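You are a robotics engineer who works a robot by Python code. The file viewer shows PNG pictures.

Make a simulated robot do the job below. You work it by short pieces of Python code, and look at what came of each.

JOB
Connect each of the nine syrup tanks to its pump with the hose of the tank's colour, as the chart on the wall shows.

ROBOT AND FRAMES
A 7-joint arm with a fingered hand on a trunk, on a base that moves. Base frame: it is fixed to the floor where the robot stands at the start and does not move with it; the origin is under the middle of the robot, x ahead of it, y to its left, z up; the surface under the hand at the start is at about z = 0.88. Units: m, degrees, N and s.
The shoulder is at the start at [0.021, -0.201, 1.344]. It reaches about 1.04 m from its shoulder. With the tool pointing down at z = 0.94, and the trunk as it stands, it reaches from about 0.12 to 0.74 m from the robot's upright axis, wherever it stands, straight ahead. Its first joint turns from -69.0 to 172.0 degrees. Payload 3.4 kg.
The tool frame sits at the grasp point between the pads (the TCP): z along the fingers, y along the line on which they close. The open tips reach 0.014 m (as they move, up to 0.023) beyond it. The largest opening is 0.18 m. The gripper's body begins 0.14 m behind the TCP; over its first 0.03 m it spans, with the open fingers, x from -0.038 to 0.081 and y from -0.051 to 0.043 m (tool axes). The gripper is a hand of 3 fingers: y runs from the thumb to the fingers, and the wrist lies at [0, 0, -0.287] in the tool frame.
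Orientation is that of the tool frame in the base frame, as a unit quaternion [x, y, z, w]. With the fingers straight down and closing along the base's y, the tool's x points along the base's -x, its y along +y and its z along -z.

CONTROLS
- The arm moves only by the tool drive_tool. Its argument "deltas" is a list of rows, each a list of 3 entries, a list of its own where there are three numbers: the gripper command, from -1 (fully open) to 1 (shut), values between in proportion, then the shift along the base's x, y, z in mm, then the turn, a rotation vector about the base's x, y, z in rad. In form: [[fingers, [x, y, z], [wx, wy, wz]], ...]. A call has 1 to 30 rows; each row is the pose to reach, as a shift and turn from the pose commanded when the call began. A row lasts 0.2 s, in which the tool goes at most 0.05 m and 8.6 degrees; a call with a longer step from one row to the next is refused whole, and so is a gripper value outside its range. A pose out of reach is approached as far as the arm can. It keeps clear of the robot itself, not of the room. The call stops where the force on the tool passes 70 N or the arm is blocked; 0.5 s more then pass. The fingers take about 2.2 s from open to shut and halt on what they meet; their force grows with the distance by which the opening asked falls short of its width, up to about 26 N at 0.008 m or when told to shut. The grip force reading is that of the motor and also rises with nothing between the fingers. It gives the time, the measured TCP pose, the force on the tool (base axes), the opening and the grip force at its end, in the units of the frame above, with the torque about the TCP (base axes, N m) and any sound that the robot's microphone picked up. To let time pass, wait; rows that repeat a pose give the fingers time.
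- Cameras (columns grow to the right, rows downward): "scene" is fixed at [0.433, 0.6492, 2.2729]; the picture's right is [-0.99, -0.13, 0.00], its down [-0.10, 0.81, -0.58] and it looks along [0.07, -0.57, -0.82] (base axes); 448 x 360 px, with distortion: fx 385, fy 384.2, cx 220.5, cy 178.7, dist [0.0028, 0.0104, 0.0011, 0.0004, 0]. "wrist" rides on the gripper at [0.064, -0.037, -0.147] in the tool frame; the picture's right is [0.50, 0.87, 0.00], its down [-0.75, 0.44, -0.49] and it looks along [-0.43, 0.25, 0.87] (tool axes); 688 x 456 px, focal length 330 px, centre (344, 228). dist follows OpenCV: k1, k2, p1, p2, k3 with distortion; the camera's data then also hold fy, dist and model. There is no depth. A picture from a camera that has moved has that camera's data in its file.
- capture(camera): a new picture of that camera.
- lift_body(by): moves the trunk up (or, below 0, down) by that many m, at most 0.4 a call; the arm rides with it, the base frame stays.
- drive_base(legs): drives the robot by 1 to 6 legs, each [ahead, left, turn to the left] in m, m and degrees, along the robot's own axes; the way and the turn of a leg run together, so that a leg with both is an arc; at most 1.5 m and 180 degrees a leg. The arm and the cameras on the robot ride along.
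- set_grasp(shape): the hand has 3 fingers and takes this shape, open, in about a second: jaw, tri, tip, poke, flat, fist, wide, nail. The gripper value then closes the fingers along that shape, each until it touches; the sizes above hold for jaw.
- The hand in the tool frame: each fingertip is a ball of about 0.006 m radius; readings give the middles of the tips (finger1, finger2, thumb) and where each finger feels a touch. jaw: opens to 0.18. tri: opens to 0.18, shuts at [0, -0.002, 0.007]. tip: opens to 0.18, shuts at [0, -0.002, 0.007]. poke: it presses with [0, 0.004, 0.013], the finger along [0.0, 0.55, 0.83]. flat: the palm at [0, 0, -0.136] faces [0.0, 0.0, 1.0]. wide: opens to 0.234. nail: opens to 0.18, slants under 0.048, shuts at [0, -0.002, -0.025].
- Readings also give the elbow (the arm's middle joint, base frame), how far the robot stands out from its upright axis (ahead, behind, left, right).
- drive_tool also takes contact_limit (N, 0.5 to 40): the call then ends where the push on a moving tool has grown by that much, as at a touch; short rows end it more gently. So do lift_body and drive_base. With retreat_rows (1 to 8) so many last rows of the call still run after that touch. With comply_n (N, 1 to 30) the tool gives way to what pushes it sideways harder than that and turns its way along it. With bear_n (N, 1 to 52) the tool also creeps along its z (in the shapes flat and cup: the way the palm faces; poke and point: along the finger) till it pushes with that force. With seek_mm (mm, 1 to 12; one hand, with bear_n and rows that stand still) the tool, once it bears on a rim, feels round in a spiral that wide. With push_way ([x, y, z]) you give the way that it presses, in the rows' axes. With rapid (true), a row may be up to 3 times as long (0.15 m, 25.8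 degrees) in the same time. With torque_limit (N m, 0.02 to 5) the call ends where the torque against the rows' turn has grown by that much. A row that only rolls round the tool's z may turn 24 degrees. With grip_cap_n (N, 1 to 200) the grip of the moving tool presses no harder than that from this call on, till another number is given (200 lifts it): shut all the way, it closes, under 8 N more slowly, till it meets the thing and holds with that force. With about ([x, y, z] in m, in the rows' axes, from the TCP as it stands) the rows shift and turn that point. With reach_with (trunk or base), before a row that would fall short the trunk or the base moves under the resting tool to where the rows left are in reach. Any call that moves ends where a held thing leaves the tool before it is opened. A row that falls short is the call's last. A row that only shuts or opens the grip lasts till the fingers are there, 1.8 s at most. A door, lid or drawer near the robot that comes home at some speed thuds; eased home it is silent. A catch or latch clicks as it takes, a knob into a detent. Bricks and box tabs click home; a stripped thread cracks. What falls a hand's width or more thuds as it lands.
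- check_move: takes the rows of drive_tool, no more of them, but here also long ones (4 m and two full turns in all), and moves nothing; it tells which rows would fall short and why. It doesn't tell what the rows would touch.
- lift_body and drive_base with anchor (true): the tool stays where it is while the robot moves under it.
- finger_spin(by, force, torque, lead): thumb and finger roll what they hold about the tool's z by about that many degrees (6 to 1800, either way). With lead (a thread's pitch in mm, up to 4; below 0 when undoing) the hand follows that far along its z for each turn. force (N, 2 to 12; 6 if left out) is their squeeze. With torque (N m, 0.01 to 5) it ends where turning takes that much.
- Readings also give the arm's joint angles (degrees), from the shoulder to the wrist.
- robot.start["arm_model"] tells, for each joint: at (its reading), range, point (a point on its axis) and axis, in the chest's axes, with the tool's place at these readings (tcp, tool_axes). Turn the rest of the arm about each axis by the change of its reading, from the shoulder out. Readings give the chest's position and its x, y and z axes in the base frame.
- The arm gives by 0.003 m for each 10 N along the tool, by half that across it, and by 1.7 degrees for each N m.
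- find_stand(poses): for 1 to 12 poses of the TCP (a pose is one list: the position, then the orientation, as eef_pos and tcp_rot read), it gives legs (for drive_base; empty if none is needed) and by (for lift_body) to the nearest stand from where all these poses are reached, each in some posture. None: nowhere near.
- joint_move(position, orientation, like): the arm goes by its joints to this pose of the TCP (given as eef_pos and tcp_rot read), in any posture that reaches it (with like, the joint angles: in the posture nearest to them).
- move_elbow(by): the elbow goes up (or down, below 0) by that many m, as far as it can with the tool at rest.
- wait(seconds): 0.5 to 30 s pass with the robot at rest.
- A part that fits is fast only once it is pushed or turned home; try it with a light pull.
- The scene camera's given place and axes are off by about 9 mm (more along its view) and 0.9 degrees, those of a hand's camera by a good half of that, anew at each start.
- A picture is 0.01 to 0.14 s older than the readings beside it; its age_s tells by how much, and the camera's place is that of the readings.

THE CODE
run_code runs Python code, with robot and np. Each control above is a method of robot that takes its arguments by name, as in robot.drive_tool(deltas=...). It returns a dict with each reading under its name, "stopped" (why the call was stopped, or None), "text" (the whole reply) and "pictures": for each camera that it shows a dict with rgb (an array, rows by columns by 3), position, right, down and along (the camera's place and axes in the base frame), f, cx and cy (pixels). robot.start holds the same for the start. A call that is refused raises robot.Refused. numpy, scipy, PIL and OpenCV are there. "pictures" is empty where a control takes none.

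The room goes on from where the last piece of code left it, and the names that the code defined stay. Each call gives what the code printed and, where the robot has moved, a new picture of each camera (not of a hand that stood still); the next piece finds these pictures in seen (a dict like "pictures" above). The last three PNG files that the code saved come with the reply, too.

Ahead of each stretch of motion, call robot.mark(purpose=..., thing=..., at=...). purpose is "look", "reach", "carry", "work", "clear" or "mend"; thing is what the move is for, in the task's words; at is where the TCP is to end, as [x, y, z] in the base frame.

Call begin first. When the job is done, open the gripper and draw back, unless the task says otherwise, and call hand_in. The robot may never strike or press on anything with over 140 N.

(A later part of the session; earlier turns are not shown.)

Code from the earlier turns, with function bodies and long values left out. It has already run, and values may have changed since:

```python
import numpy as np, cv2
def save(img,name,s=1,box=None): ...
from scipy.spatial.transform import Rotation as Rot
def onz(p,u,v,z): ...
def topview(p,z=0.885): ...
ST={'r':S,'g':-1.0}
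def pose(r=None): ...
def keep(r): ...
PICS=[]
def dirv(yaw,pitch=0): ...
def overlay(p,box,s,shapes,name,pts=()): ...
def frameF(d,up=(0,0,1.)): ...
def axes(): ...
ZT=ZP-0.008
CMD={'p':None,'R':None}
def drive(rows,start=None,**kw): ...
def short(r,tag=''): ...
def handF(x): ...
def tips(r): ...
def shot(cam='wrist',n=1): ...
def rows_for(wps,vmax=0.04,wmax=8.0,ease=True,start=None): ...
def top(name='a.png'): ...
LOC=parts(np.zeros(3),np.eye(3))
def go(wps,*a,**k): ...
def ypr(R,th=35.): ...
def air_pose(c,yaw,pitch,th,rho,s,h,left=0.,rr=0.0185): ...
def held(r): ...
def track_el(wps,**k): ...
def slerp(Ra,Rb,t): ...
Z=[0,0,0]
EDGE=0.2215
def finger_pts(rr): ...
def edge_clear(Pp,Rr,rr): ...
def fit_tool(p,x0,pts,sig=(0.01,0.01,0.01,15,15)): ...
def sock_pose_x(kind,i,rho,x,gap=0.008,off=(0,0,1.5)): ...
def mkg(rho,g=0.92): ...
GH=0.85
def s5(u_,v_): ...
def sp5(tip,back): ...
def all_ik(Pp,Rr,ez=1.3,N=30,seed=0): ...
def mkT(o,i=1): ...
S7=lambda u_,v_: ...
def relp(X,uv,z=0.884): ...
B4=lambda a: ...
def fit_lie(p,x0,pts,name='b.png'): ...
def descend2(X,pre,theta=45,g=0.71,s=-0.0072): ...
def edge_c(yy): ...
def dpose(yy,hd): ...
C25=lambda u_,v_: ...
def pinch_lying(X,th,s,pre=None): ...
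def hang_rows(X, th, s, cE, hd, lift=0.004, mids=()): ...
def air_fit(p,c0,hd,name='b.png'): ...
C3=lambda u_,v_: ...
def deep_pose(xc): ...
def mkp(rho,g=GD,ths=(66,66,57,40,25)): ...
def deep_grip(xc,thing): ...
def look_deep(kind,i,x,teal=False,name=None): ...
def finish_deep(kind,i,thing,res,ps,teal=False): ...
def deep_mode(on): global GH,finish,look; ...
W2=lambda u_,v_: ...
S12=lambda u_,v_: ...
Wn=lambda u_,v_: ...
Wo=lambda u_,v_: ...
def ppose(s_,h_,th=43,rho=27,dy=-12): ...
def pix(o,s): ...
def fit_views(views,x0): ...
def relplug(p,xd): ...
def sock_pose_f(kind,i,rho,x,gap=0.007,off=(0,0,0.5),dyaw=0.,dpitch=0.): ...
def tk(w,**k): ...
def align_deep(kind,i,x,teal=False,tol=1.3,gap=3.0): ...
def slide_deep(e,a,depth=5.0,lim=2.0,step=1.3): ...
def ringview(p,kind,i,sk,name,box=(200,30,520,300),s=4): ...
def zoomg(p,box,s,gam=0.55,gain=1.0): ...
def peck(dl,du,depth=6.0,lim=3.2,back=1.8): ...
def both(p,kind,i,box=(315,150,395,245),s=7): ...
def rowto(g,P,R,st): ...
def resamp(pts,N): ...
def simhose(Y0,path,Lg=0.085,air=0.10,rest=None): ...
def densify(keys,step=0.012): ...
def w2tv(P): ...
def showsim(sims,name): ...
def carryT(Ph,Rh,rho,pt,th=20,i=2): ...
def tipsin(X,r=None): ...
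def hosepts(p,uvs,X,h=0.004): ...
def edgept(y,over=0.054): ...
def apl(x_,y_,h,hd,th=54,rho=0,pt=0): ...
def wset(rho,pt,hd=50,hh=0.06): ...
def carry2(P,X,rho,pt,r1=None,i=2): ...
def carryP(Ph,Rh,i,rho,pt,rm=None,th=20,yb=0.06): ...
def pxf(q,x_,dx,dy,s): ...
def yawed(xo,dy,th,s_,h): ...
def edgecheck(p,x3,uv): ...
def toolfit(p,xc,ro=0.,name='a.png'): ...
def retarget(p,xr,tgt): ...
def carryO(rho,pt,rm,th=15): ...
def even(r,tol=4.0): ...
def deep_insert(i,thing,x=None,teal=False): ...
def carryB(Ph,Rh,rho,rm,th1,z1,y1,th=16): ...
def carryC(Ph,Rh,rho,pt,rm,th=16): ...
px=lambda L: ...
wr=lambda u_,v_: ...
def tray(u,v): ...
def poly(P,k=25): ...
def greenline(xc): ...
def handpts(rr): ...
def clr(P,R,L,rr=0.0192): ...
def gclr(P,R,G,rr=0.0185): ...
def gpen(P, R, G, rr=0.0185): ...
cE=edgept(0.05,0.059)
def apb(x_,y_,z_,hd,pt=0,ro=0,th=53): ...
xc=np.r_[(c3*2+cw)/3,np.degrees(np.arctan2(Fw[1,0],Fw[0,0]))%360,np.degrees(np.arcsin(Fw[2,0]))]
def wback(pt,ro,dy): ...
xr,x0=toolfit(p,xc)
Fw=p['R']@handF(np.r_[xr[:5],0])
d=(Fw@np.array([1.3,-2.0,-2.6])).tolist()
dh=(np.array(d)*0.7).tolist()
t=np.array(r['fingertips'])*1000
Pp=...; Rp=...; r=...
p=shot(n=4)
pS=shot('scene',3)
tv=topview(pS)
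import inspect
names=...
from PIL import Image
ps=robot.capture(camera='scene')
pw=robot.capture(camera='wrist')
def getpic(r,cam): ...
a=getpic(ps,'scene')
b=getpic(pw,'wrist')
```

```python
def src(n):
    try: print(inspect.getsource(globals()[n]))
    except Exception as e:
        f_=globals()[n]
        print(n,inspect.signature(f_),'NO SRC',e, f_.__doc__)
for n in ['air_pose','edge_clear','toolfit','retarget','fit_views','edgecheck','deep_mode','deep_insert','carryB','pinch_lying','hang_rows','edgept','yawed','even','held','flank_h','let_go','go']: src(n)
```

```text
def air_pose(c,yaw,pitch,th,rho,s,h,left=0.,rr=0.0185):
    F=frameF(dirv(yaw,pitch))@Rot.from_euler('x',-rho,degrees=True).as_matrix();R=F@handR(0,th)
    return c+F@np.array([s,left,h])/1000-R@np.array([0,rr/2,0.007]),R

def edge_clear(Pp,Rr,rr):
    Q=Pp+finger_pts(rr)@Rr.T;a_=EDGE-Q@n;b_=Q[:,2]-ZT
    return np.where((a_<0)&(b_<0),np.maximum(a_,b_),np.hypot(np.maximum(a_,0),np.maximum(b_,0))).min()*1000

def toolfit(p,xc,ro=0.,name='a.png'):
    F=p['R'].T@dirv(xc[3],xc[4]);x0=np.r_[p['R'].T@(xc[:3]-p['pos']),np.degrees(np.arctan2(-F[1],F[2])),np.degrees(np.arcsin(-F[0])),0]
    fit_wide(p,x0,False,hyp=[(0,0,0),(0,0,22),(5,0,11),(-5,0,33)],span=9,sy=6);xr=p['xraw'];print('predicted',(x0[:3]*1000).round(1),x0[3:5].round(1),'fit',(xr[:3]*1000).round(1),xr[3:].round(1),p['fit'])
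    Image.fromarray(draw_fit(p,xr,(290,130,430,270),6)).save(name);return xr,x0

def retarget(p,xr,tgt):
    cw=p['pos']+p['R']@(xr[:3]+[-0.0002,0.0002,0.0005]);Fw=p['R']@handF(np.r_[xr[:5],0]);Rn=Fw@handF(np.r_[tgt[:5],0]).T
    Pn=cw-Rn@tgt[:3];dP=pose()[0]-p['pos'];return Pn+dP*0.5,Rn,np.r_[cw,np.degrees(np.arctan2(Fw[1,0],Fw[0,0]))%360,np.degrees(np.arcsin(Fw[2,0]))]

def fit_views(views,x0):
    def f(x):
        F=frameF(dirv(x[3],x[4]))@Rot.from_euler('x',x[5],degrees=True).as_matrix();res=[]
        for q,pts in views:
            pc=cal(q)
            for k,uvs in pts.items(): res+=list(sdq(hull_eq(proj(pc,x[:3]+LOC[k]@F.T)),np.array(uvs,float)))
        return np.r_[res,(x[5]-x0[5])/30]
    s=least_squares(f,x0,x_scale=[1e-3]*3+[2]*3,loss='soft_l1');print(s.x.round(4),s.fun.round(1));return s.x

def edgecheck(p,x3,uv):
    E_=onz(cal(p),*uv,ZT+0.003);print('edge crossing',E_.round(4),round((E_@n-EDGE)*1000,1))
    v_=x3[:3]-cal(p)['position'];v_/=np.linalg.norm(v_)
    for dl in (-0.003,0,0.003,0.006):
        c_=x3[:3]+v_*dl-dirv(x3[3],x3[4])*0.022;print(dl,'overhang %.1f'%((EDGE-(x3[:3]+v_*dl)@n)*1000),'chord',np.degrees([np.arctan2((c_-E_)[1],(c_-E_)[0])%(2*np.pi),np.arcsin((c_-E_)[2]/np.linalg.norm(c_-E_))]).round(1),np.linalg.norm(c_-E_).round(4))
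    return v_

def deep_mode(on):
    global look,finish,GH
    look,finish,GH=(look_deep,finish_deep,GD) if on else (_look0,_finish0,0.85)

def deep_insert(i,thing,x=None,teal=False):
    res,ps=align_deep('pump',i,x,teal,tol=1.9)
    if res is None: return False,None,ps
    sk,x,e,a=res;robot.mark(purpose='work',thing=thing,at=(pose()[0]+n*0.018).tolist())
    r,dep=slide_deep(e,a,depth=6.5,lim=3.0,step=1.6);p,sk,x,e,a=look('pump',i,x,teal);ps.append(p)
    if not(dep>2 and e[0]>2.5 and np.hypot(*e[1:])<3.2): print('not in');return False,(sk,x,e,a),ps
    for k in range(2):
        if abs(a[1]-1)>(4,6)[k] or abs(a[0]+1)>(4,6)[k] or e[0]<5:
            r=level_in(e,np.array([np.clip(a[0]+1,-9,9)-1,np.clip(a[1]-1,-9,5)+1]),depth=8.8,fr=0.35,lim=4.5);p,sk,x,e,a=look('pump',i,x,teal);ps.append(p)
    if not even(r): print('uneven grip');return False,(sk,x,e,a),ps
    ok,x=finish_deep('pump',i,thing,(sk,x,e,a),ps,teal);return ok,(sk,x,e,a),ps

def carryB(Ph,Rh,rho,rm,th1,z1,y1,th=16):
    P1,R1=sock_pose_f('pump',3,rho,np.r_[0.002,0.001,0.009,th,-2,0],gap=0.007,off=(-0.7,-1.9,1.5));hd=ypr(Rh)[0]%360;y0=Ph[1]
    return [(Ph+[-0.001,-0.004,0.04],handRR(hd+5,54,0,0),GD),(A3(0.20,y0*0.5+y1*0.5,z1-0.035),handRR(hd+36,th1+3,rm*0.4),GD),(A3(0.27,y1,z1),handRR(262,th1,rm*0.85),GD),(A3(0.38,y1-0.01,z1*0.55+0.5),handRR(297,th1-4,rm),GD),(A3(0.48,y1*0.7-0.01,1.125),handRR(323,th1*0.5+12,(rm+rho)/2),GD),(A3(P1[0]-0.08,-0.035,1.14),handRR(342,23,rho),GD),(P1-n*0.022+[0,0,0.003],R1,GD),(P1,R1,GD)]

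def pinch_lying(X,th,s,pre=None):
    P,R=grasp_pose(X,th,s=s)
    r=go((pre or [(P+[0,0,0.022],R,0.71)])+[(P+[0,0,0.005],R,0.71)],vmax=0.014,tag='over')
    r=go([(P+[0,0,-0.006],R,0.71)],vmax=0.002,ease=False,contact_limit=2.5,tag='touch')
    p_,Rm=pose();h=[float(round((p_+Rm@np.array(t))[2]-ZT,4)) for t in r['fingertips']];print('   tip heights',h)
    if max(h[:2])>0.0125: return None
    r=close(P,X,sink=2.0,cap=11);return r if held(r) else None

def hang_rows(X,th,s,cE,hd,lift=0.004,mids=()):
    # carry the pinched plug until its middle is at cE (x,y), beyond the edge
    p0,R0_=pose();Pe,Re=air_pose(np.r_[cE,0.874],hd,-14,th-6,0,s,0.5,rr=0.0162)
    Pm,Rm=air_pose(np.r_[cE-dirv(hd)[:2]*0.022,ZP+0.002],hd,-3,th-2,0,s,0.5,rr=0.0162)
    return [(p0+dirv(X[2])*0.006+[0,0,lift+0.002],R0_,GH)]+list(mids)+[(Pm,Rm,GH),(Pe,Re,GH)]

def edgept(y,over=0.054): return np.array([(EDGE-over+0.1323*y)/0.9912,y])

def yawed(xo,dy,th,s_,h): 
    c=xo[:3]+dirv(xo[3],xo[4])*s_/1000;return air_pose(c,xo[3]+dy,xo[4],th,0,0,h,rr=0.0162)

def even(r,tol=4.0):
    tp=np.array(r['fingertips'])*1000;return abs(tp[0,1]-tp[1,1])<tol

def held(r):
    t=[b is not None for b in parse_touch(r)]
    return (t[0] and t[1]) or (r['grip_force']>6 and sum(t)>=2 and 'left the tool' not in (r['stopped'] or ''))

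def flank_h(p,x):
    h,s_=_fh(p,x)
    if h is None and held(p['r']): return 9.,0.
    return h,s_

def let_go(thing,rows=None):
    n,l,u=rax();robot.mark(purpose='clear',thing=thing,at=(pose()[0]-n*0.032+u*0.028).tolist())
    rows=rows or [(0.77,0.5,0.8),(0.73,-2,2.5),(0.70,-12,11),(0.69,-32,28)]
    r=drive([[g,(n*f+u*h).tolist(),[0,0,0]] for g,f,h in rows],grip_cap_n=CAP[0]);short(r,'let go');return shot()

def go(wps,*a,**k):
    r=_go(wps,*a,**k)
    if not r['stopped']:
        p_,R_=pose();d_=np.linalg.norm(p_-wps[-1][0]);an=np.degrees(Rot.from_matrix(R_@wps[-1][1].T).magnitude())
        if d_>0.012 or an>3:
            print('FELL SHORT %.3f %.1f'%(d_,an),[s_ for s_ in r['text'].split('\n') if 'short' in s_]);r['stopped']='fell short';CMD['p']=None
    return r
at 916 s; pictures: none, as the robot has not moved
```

```python
n=axes()[0];print(n)
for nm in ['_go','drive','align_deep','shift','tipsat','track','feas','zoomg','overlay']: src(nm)
p=shot()
zoom=lambda p,box,s,name: Image.fromarray((255*(cv2.resize(p['rgb'][box[1]:box[3],box[0]:box[2]],None,fx=s,fy=s,interpolation=cv2.INTER_CUBIC)/255.)**0.7).astype(np.uint8)).save(name)
zoom(p,(360,210,530,360),8,'a.png')
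print(LOC['body'].round(4)[:16], LOC['rear'].round(4), LOC['pin'][:,0].min(),LOC['pin'][:,0].max(),LOC['col'][:,0].min(),LOC['col'][:,0].max(), np.hypot(*LOC['col'][:,1:].T).max(), np.hypot(*LOC['pin'][:,1:].T).max())
```

```text
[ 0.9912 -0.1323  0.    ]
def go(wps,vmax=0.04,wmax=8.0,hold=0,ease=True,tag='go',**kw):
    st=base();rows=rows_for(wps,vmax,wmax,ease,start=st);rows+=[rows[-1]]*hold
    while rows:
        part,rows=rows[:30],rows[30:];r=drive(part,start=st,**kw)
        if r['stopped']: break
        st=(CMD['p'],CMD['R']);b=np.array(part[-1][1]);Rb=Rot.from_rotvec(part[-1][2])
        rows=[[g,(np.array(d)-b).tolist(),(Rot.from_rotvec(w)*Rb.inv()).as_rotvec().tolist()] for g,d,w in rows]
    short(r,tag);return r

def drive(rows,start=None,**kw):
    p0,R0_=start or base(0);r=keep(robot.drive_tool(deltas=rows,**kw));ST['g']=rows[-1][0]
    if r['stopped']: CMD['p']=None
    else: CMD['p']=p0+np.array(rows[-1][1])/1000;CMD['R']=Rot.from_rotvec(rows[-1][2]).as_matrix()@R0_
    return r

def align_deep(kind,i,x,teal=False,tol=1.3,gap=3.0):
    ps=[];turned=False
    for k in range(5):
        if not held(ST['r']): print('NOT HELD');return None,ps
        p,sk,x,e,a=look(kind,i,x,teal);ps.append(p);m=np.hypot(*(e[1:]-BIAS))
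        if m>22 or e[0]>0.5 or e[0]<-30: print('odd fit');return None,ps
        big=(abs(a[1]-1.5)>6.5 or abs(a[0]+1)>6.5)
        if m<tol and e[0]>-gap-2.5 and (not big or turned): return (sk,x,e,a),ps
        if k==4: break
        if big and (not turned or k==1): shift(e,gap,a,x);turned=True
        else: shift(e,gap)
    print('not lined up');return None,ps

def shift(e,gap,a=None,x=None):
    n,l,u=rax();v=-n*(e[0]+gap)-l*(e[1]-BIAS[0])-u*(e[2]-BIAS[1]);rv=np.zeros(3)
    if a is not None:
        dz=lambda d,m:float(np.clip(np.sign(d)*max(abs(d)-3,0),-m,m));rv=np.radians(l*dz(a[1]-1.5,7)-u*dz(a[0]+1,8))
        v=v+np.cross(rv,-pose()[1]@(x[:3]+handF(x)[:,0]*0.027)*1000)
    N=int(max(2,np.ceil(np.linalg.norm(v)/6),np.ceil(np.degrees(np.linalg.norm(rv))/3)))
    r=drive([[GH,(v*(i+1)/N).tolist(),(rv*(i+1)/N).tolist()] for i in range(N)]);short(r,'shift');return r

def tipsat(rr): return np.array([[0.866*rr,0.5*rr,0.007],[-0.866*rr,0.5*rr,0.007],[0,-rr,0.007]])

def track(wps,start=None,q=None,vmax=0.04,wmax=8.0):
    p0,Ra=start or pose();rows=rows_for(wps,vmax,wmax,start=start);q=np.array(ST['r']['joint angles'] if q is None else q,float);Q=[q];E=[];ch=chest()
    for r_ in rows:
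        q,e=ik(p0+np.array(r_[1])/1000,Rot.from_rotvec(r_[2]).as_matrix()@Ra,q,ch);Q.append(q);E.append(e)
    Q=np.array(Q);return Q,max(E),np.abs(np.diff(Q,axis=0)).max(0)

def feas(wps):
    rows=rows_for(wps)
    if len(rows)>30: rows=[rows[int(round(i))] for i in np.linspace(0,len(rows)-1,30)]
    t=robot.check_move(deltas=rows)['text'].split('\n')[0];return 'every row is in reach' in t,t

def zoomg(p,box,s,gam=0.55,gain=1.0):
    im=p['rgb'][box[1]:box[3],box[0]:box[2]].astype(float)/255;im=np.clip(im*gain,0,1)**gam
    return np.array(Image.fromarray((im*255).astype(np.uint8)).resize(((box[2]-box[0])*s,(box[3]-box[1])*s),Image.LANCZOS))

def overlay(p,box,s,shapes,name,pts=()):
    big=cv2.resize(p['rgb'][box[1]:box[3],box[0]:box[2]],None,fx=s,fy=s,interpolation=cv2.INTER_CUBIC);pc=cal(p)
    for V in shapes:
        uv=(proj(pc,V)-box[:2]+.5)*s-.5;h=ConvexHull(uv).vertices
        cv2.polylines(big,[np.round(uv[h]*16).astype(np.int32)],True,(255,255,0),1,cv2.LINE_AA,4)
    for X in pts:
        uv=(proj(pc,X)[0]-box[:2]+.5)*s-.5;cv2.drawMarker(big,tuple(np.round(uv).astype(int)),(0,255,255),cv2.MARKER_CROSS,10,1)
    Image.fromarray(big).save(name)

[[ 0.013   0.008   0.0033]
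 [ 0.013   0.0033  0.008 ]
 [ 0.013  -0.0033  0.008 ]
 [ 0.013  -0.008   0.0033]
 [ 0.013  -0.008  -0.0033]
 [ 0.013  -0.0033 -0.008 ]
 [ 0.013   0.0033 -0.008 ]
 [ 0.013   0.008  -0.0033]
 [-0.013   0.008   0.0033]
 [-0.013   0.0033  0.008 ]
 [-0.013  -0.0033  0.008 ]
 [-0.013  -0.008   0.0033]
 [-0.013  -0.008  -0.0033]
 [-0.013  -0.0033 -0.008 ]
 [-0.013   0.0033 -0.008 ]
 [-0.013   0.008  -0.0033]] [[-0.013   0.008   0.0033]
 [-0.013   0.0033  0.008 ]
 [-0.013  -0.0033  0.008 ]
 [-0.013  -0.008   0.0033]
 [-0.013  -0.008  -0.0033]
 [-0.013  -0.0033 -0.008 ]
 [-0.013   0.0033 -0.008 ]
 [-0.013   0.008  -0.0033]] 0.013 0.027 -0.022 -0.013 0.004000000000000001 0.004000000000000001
at 916 s; pictures: a.png
```

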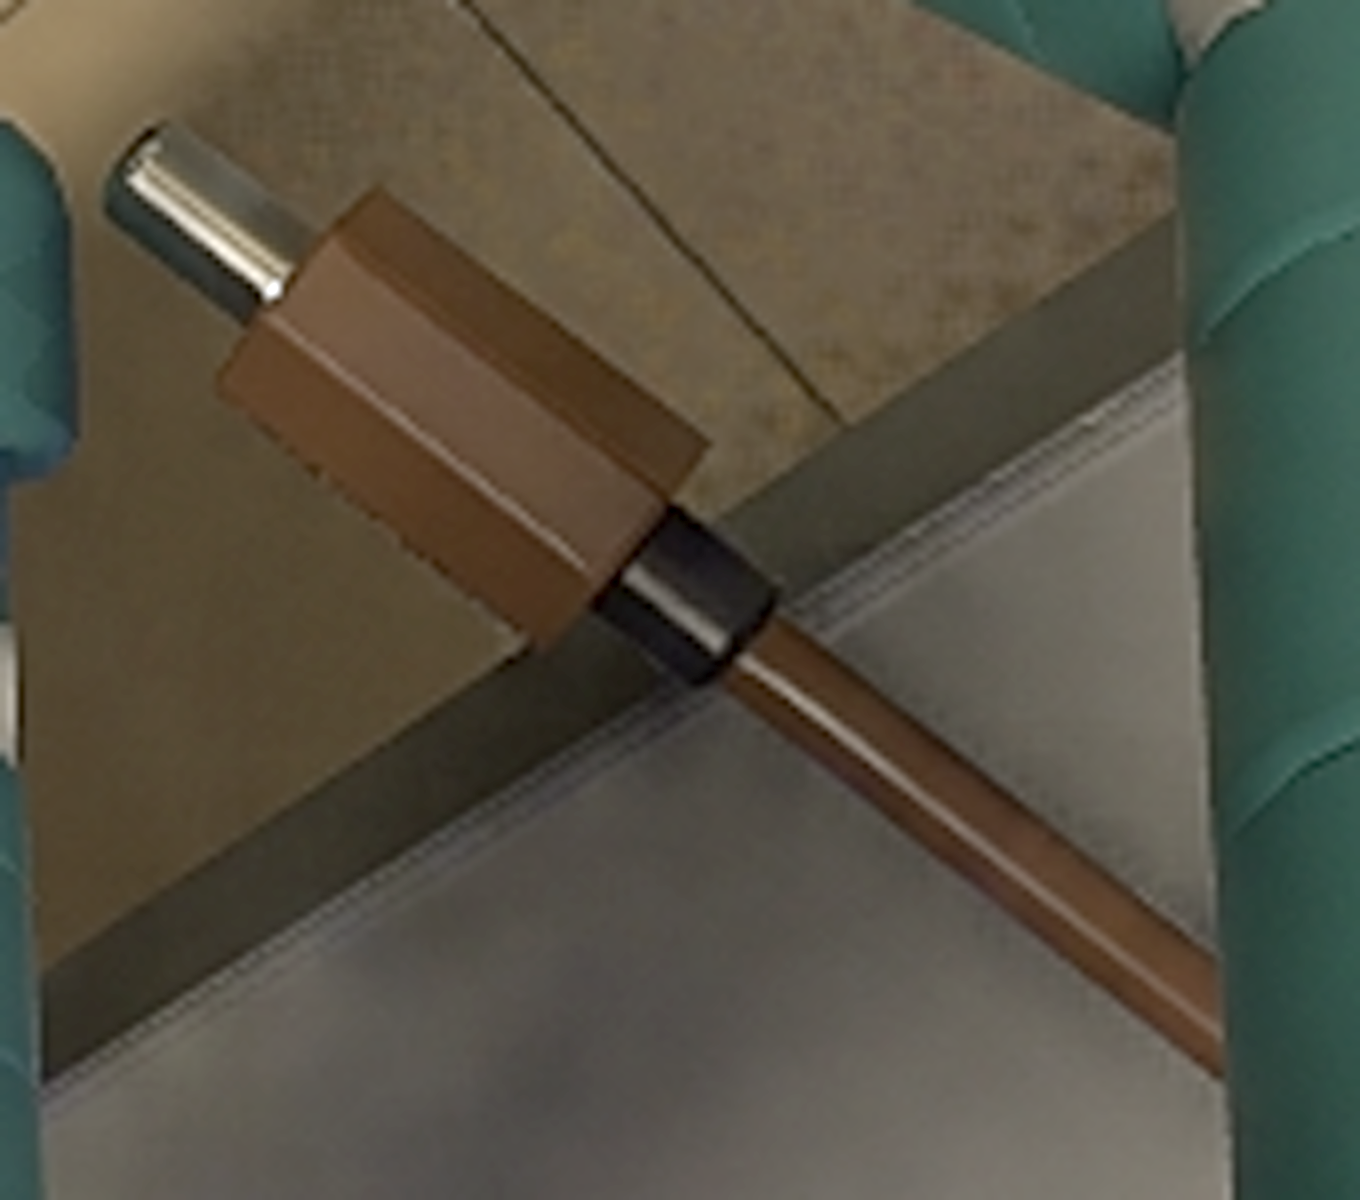

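```python
cv=lambda L:[((x+.5)/8-.5+360,(y+.5)/8-.5+210) for x,y in L]
pts={'body':cv([(215,385),(378,185),(712,442),(540,655),(370,515),(545,312),(338,222),(243,332)]),'pin':cv([(105,190),(130,145),(165,122),(230,170),(170,262),(108,212)]),'col':cv([(778,598),(700,688),(745,655),(730,545),(645,650)])}
xb=fit_views([(p,pts)],np.r_[0.205,0.05,0.884,190,-5,0])
F=frameF(dirv(xb[3],xb[4]))@Rot.from_euler('x',xb[5],degrees=True).as_matrix()
overlay(p,np.array((360,210,530,360)),8,[xb[:3]+LOC[k]@F.T for k in ('body','pin','col')],'a.png',pts=[np.r_[edgept(y,0),ZT] for y in np.arange(0.0,0.12,0.01)])
print('overhang',(EDGE-xb[:3]@n)*1000,'z',(xb[2]-ZT)*1000)
for s_ in (-0.013,-0.022,-0.03): c_=xb[:3]+F[:,0]*s_;print(s_,(EDGE-c_@n)*1000,(c_[2]-ZT)*1000)
print(pose(), p['tips'])
```

```text
[  0.2089   0.0494   0.8782 186.7755  -7.5235   4.4592] [ 0.1  0.3  0.2  0.3 -0.3 -0.  -0.3  0.2 -0.1  0.1  0.1 -1.1 -0.3 -0.2
 -0.7 -0.1  0.3  0.3  0.5  0.1]
overhang 20.96739308207515 z -0.5937698998342844
-0.013 8.482879564521012 1.1083645294656108
-0.022 -0.16024517840104724 2.2867652882115896
-0.03 -7.843022727665128 3.3342326293192004
(array([0.1634, 0.0491, 0.882 ]), array([[-0.085 ,  0.9066, -0.4134],
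       [ 0.9964,  0.0778, -0.0343],
       [ 0.0011, -0.4148, -0.9099]])) [[ 0.0185  0.0101  0.0074]
 [-0.0176  0.0101  0.0062]
 [ 0.0001 -0.0206  0.0056]]
at 916 s; pictures: a.png
```

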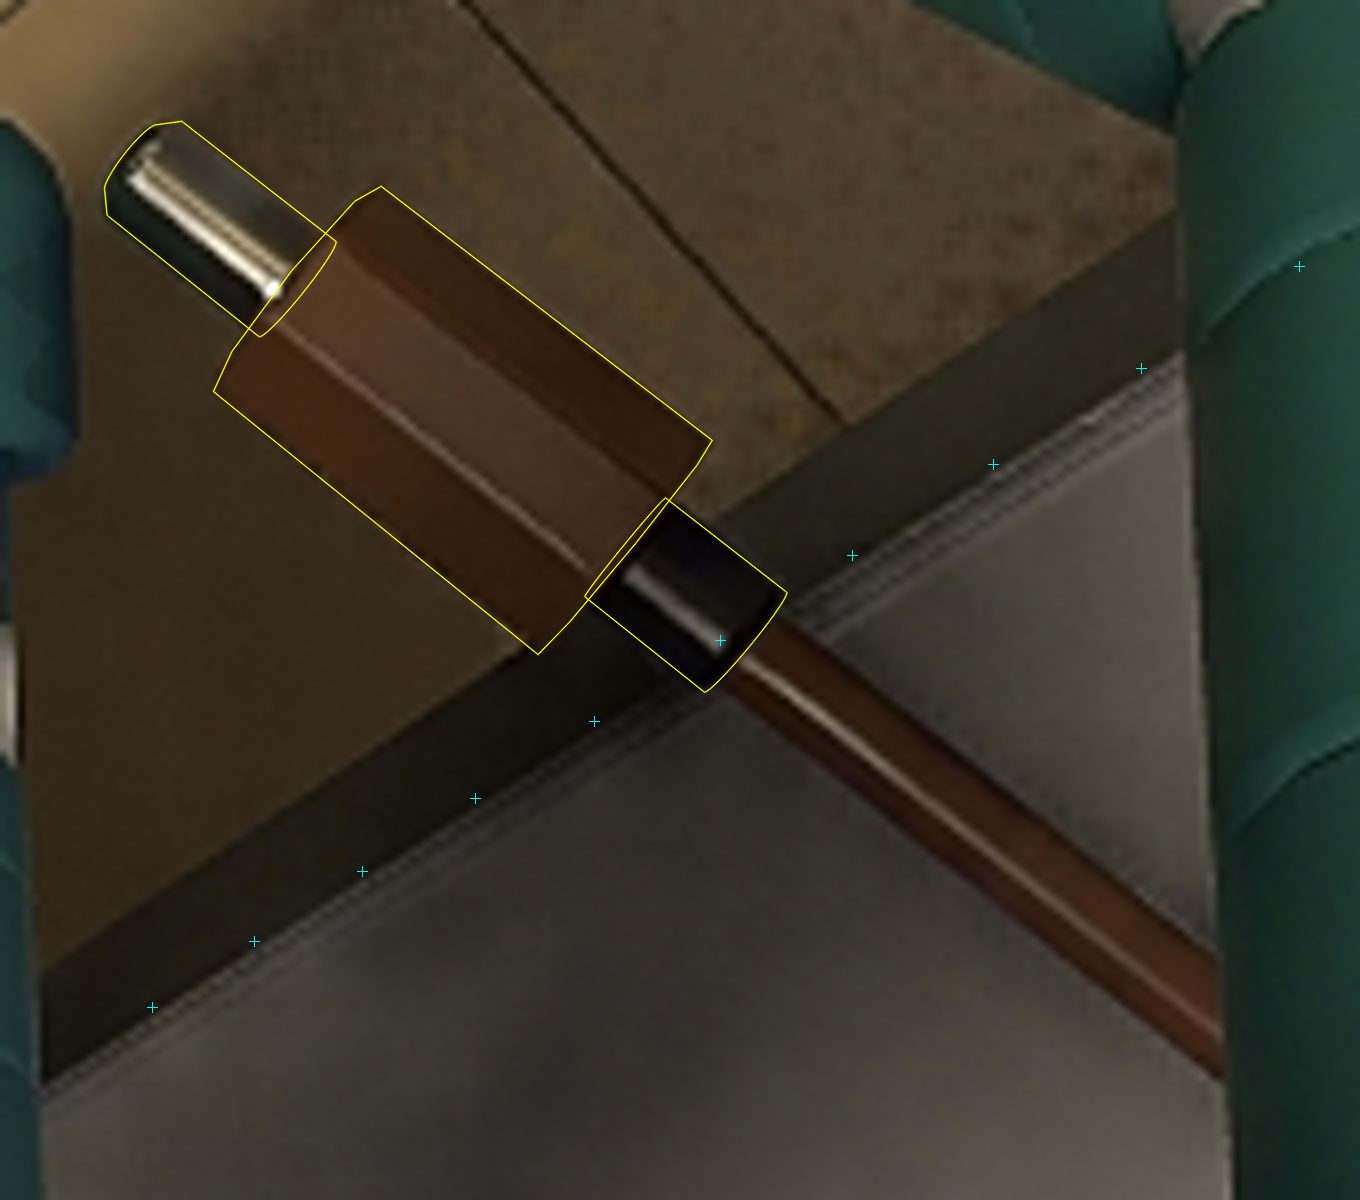

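```python
for th in (37,45,50,54,60):
    for s_,h in ((0,1),(3.5,1),(3.5,3),(5,1),(2,0)):
        P,R=yawed(xb,0,th,s_,h);P2,R2=yawed(xb,-8,th,s_,h)
        print(th,s_,h,'clear',round(edge_clear(P,R,0.0185),1),round(edge_clear(P,R,0.0162),1),'yawed',round(edge_clear(P2,R2,0.0185),1))
print([(i,q['cam'],q['r']['time'],q['pos'].round(2).tolist()) for i,q in list(enumerate(PICS))[-12:]])
sc_=shot('scene',4)
Image.fromarray(zoomg(sc_,(160,220,330,310),8,0.8)).save('a.png')
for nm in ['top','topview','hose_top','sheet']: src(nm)
```

```text
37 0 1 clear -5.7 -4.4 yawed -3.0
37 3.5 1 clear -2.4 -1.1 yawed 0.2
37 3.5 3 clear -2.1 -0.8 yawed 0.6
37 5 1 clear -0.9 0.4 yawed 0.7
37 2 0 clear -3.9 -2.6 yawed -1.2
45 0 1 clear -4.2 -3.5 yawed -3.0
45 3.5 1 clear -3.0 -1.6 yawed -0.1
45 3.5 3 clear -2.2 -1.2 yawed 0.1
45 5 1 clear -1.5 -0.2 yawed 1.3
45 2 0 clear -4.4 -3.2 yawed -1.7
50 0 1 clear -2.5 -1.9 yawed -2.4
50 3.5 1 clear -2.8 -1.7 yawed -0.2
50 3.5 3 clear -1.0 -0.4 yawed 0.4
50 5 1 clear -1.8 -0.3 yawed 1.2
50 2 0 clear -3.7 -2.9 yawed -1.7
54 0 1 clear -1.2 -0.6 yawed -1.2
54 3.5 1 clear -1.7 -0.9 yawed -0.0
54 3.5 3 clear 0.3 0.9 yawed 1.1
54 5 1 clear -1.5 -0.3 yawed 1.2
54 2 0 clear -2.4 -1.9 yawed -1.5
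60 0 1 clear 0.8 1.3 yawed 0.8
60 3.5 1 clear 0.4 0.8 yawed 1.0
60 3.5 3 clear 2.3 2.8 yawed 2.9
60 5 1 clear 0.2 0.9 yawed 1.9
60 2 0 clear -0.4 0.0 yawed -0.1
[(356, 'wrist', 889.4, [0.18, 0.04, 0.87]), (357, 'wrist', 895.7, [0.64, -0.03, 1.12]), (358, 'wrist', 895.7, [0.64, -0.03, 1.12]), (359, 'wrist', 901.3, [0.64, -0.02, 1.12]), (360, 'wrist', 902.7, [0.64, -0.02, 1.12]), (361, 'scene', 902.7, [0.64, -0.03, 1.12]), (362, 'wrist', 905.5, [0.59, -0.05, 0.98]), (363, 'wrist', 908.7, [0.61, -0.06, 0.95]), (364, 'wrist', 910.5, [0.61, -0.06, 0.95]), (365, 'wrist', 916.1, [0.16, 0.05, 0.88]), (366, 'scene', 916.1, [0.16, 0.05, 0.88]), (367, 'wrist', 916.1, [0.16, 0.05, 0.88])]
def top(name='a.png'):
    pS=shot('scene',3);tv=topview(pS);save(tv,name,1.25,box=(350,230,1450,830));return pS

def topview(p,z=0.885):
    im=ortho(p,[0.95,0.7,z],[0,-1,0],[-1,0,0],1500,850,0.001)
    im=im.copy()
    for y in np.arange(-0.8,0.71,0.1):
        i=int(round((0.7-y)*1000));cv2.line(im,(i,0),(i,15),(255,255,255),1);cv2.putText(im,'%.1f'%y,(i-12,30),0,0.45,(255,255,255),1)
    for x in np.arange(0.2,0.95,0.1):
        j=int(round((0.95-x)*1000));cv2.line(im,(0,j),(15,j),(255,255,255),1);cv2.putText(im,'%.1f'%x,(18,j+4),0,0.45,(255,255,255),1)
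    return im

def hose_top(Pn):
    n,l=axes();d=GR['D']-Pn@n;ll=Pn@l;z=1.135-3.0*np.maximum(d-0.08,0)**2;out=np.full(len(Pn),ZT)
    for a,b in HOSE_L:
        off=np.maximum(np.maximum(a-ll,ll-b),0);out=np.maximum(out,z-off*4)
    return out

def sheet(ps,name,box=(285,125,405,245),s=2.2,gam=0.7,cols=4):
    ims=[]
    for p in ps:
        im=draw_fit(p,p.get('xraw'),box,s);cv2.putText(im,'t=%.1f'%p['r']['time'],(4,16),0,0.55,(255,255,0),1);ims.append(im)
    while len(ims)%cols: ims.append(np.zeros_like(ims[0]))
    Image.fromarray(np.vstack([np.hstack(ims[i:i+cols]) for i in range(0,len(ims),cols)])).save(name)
at 916 s; pictures: a.png
```

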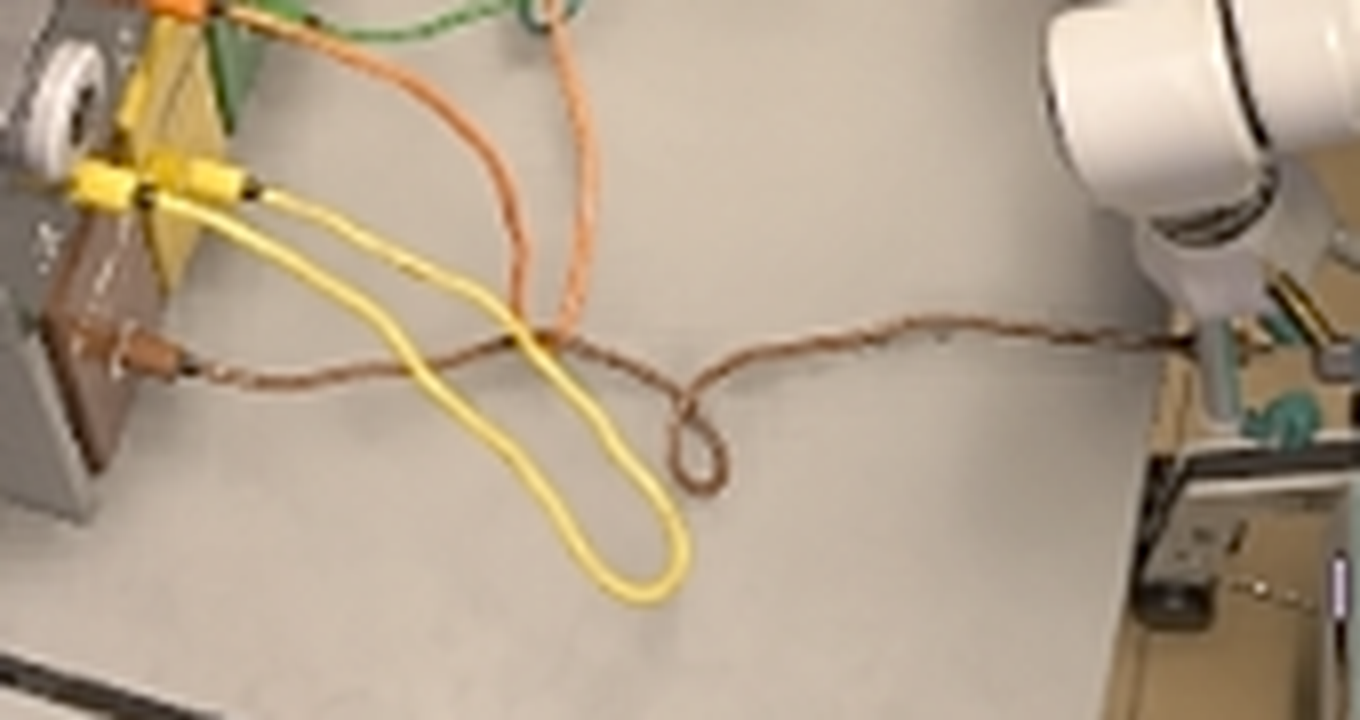

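```python
sc0=PICS[361]
ims=[zoomg(q,(160,190,330,310),4,0.8) for q in ([q for q in PICS if q['cam']=='scene'][-6:])]
for im,q in zip(ims,[q for q in PICS if q['cam']=='scene'][-6:]): cv2.putText(im,'t=%.0f'%q['r']['time'],(5,20),0,0.7,(255,255,0),2)
Image.fromarray(np.vstack([np.hstack(ims[i:i+2]) for i in (0,2,4)])).save('a.png')
Image.fromarray(np.vstack([np.hstack([PICS[i]['rgb'] for i in (357,360)]),np.hstack([PICS[i]['rgb'] for i in (362,364)])])).save('b.png')
pS=top('c.png')
```

```text
at 916 s; pictures: a.png, b.png, c.png
```

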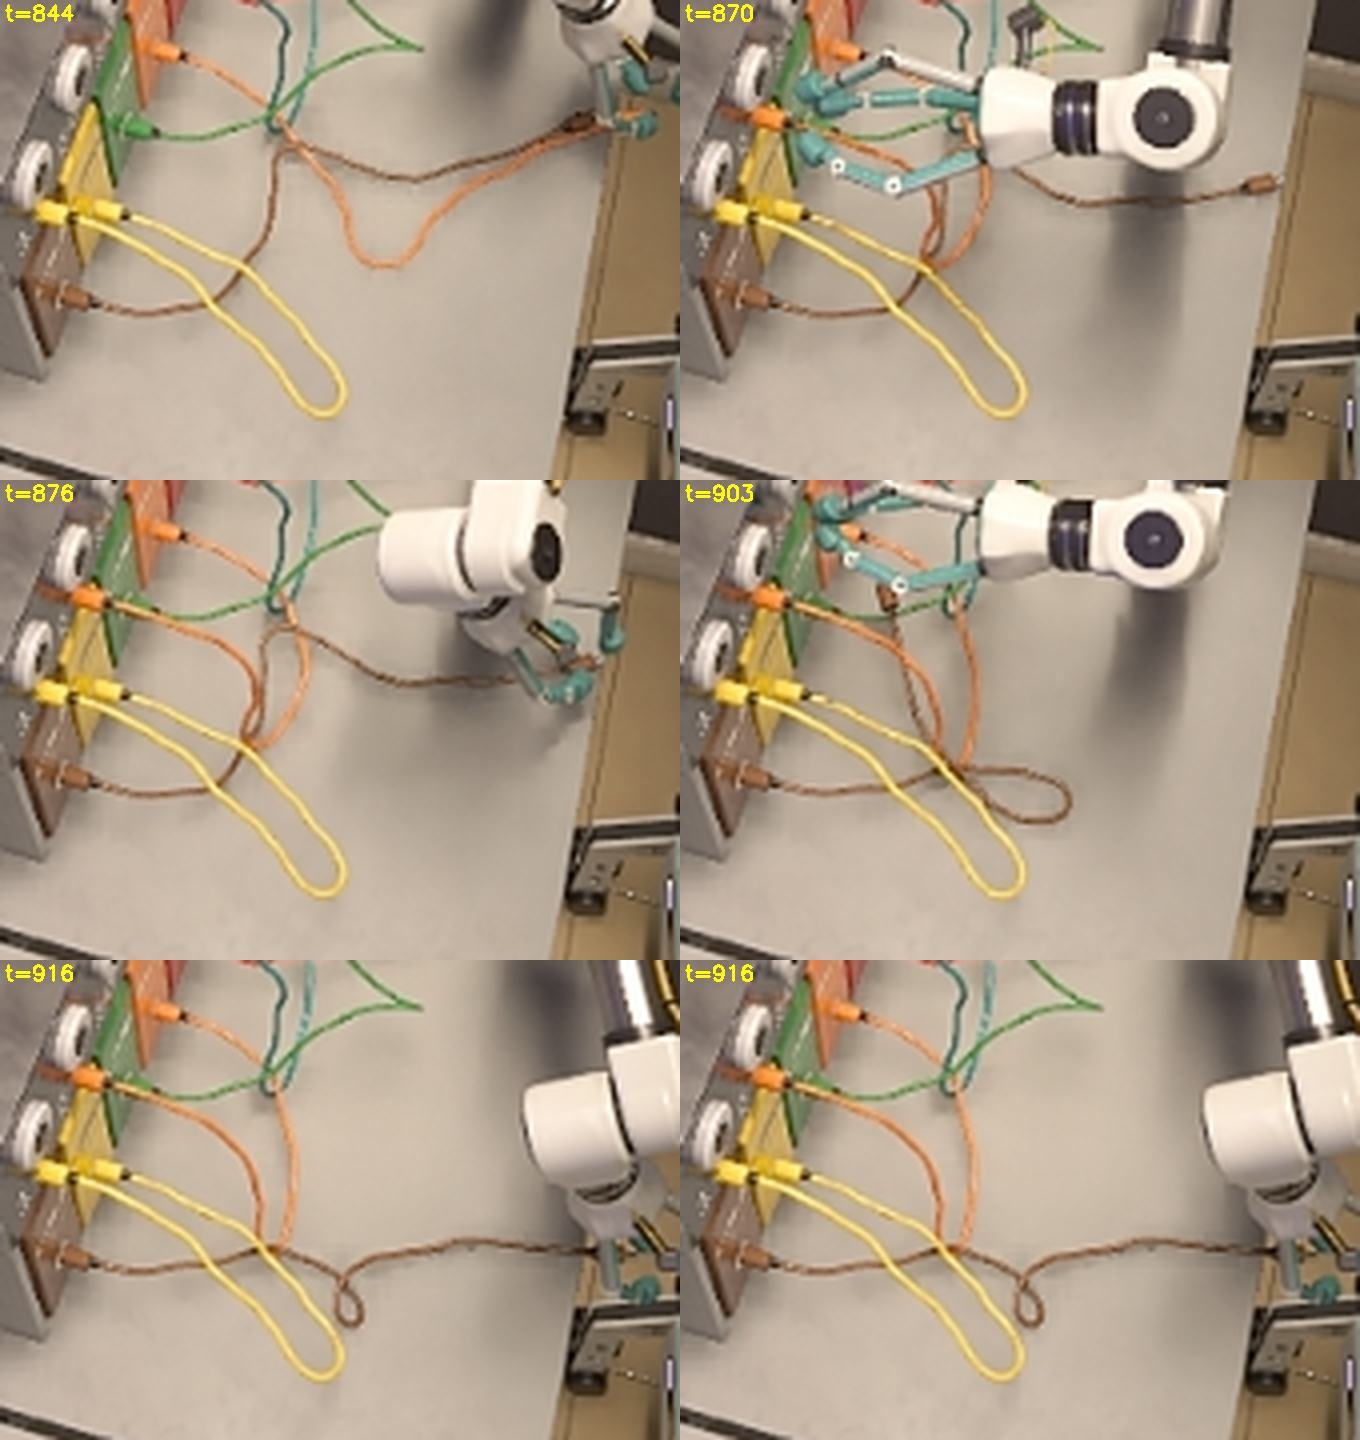

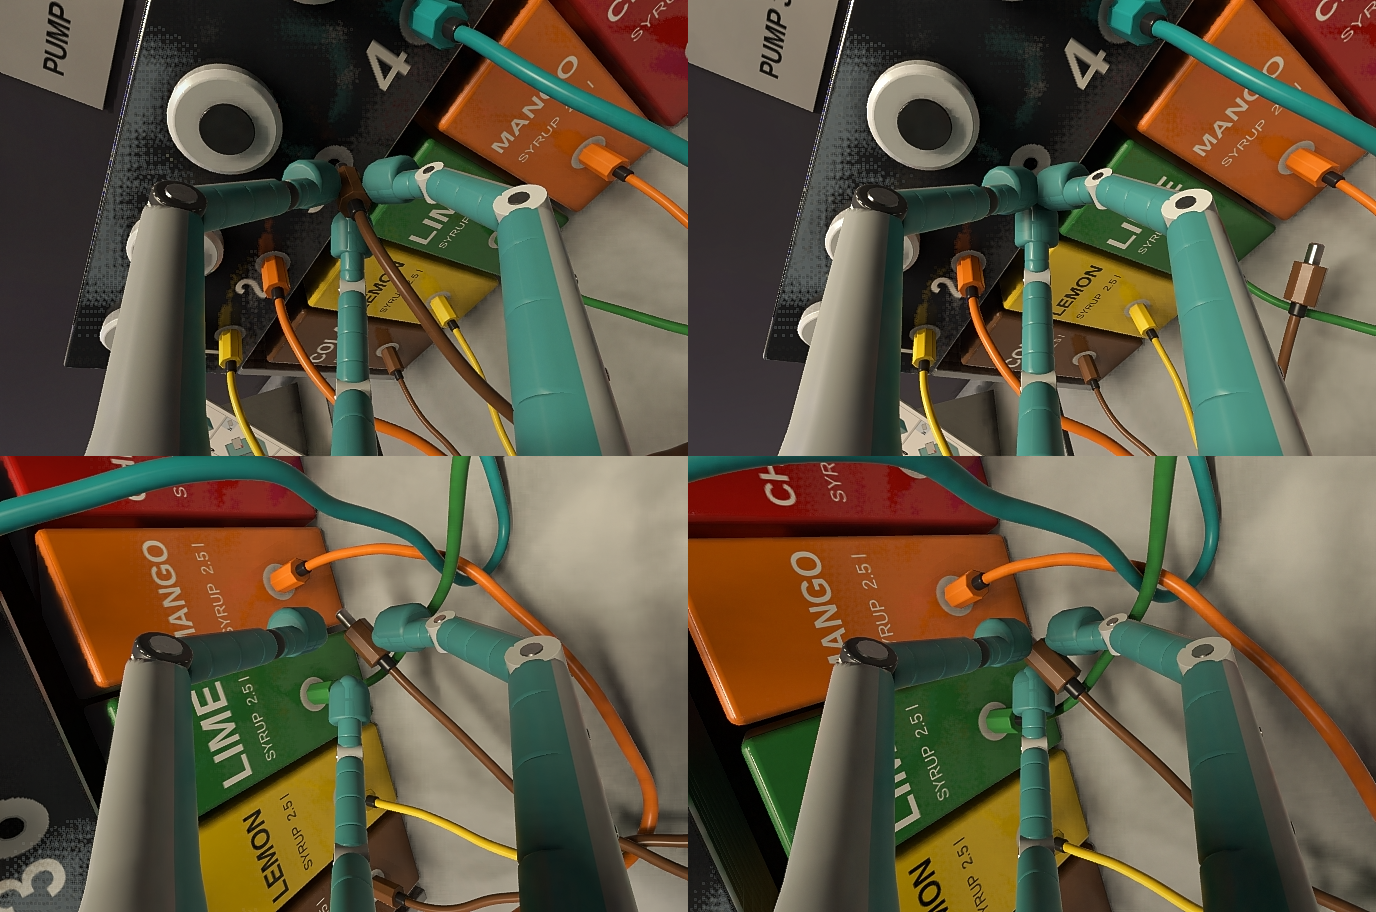

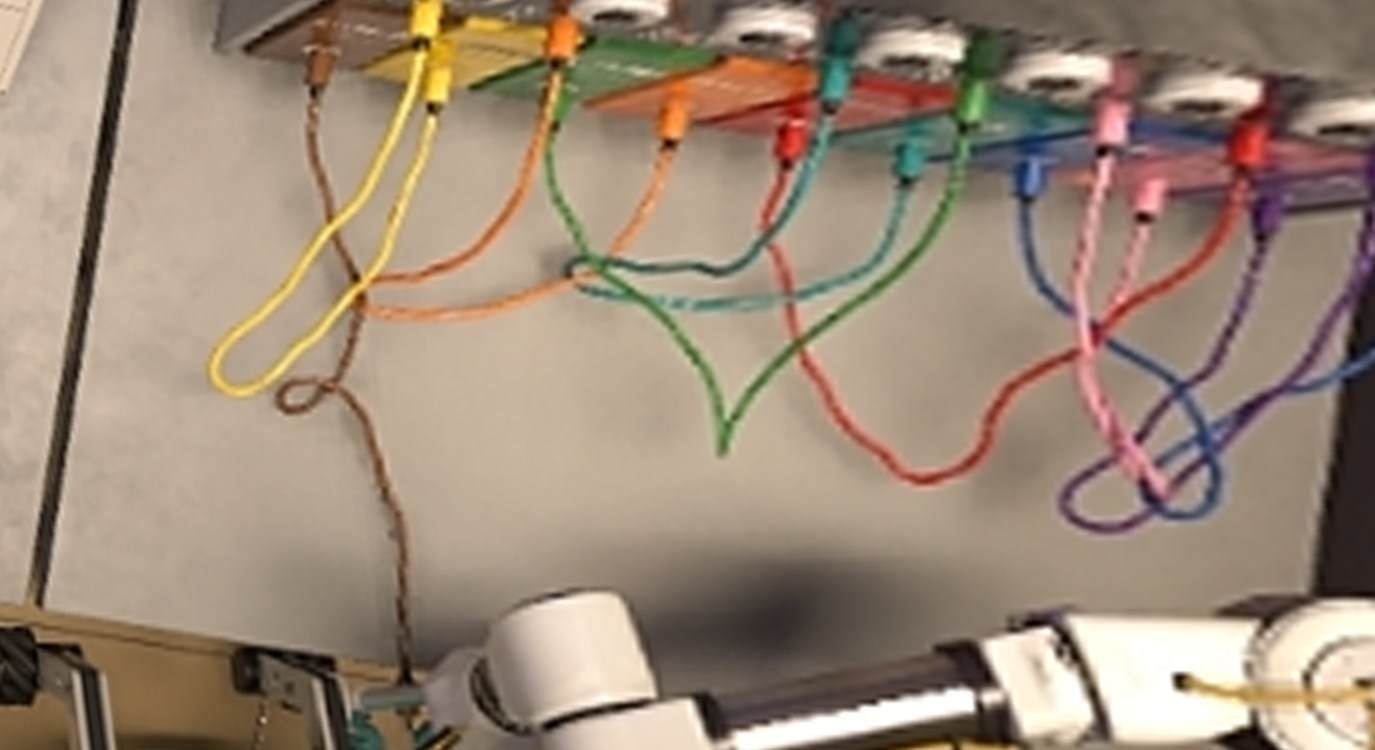

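```python
L=[(190,368),(280,383),(400,368),(480,350),(540,338),(610,358),(688,398),(715,368),(770,350),(860,336),(940,322),(1050,333),(1120,342),(1172,343)]
W=np.array([onz(sc_,(x+.5)/8-.5+160,(y+.5)/8-.5+220,ZT+0.003) for x,y in L]);print(W[:,:2].round(3))
d=np.linalg.norm(np.diff(W,axis=0),axis=1);print('crossing->edge arc',d[6:].sum(),'normal',(W[6]-W[-1])@n,'link->edge arc (no loop)',d[4:].sum(),'normal',(W[4]-W[-1])@n)
lv=np.array([-n[1],n[0],0]);print('lateral of crossing, link rel. to plug',(W[6]-W[-1])@lv,(W[4]-W[-1])@lv)
print([q['r'].get('ft_force') for q in PICS[-6:]])
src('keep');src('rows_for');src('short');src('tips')
```

```text
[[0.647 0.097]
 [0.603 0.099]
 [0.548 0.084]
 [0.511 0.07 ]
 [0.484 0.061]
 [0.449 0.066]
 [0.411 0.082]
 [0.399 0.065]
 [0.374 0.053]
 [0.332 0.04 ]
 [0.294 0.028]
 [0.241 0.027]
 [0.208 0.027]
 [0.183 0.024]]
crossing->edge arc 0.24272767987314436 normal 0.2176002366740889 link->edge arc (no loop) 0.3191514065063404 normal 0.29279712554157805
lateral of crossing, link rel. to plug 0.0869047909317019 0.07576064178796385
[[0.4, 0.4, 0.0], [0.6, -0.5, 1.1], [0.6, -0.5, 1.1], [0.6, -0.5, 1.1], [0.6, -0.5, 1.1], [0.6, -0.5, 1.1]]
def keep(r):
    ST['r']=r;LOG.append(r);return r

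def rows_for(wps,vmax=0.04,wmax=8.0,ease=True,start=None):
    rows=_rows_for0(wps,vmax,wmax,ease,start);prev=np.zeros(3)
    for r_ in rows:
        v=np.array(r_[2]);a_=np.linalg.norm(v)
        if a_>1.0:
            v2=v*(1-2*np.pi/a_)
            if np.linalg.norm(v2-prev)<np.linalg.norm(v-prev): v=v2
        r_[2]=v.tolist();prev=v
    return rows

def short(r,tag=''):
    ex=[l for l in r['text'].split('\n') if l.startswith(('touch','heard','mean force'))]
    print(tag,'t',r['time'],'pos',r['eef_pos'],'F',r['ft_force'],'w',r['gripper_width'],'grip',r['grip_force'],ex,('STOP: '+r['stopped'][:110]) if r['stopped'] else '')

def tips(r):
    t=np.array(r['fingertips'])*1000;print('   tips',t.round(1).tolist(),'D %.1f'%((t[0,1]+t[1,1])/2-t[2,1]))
at 916 s; pictures: none, as the robot has not moved
```

```python
Pp,Rp=yawed(xb,-4,58,2.5,1.5);print(Pp,ypr(Rp),edge_clear(Pp,Rp,0.0185),edge_clear(Pp,Rp,0.0162))
p0,R0_=pose()
w_app=[(p0*0.55+Pp*0.45+[0,0,0.022],slerp(R0_,Rp,0.6) if False else Rp,0.69),(Pp-Rp[:,2]*0.012+[0,0,0.006],Rp,0.70)]
def relift(Pp,Rp,yh=0.12,over=0.064,hd=176):
    cE=edgept(yh,over)
    Pt,Rt_=air_pose(np.r_[edgept(0.085,0.028),1.03],hd+2,16,56,0,2.5,1.5,rr=0.0162)
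    Pm,Rm=air_pose(np.r_[edgept(yh-0.008,over-0.008),0.94],hd,2,56,0,2.5,1.5,rr=0.0162)
    Pe,Re=air_pose(np.r_[cE,0.872],hd,-15,52,0,2.5,1.0,rr=0.0162)
    return [(Pp-n*0.006+[0,0,0.012],Rp,GH),(Pt,Rt_,GH),(Pm,Rm,GH),(Pe,Re,GH)]
wl=relift(Pp,Rp)
Q=track_el(w_app+[(Pp,Rp,0.71)]+wl)
print(len(rows_for(wl,0.035,7,start=(Pp,Rp))))
# deep grip and carry from the new spot
cE=np.r_[edgept(0.12,0.057),0.870]
Pd,Rd=air_pose(cE,176,-15,37,0,-4.7,-7.9,rr=0.0152);print('deep clear',edge_clear(Pd,Rd,0.0185))
Q=track_el(w_app+[(Pp,Rp,0.71)]+wl+[(Pd,Rd,0.71)]+carryB(Pd,Rd,0,0,54,0.99,-0.125,th=18))
for ov in (0.035,0.04,0.045,0.05,0.057):
    pt=-7.5-(ov-0.021)*200;c_=np.r_[edgept(0.12,ov),ZT+0.003-ov*np.tan(np.radians(-pt*0.8))]
    print(ov,round(pt),[round(edge_clear(*air_pose(c_,176,pt,th,0,-4.7,-7.9,rr=0.0152),0.0185),1) for th in (37,42,47)])
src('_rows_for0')
```

```text
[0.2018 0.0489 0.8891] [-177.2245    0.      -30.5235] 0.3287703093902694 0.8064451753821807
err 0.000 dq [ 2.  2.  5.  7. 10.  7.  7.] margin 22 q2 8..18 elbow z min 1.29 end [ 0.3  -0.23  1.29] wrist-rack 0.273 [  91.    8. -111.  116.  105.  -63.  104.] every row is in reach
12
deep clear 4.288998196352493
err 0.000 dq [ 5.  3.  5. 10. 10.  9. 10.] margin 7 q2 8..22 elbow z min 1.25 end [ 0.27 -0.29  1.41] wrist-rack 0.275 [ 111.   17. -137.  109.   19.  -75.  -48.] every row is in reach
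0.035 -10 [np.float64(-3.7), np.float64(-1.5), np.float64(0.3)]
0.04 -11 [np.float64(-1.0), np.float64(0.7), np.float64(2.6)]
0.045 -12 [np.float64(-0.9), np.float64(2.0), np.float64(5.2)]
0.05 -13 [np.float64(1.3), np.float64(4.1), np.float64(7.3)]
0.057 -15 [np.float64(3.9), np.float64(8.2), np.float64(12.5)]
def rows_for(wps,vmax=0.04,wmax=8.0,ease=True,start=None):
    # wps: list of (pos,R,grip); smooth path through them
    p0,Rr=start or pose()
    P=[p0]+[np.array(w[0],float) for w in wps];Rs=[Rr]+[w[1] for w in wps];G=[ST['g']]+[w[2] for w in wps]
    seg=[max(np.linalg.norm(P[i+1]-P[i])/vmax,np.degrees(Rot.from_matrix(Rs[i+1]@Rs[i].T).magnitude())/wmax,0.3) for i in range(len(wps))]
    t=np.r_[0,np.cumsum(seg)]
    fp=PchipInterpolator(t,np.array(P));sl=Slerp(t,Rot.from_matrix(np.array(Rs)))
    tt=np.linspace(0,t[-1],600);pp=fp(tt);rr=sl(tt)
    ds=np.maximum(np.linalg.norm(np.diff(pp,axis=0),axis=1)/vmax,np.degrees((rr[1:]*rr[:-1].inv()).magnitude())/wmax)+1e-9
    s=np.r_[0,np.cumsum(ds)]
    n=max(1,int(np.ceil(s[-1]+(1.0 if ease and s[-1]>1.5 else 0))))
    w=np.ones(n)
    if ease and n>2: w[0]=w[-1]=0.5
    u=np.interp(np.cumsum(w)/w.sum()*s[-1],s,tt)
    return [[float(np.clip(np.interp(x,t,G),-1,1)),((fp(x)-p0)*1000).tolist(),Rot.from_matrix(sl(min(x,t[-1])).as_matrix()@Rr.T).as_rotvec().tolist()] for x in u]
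at 916 s; pictures: scene, wrist
```

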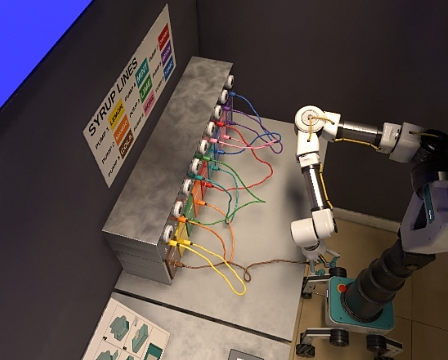

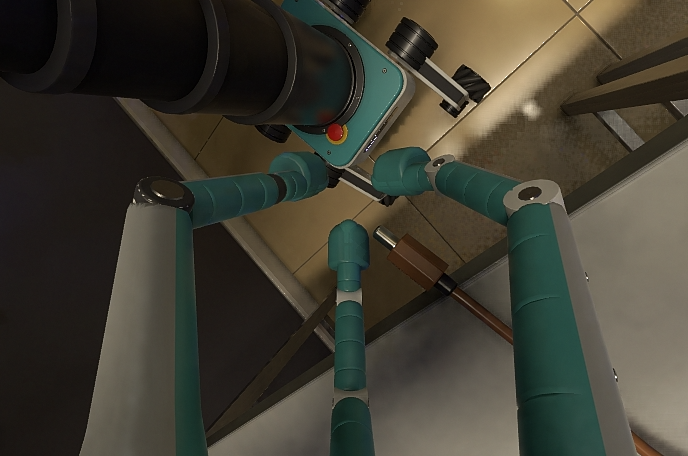

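```python
robot.mark(purpose='mend',thing='cola hose plug',at=Pp.tolist())
w_app=[(p0*0.55+Pp*0.45+[0,0,0.024],Rp,0.69),(Pp-Rp[:,2]*0.005+[0,0,0.008],Rp,0.71)]
r=go(w_app,vmax=0.016,wmax=5,tag='over');tips(r)
p2=shot()
overlay(p2,np.array((290,130,430,270)),7,[xb[:3]+LOC[k]@F.T for k in ('body','pin','col')],'a.png')
```

```text
over t 917.8 pos [0.2043, 0.0484, 0.9028] F [0.4, 0.1, 0.3] w 0.0271 grip 0.1 [] 
   tips [[16.8, 10.1, 7.6], [-17.6, 10.1, 6.2], [0.1, -20.6, 5.6]] D 30.7
at 918 s; pictures: scene, wrist, a.png
```

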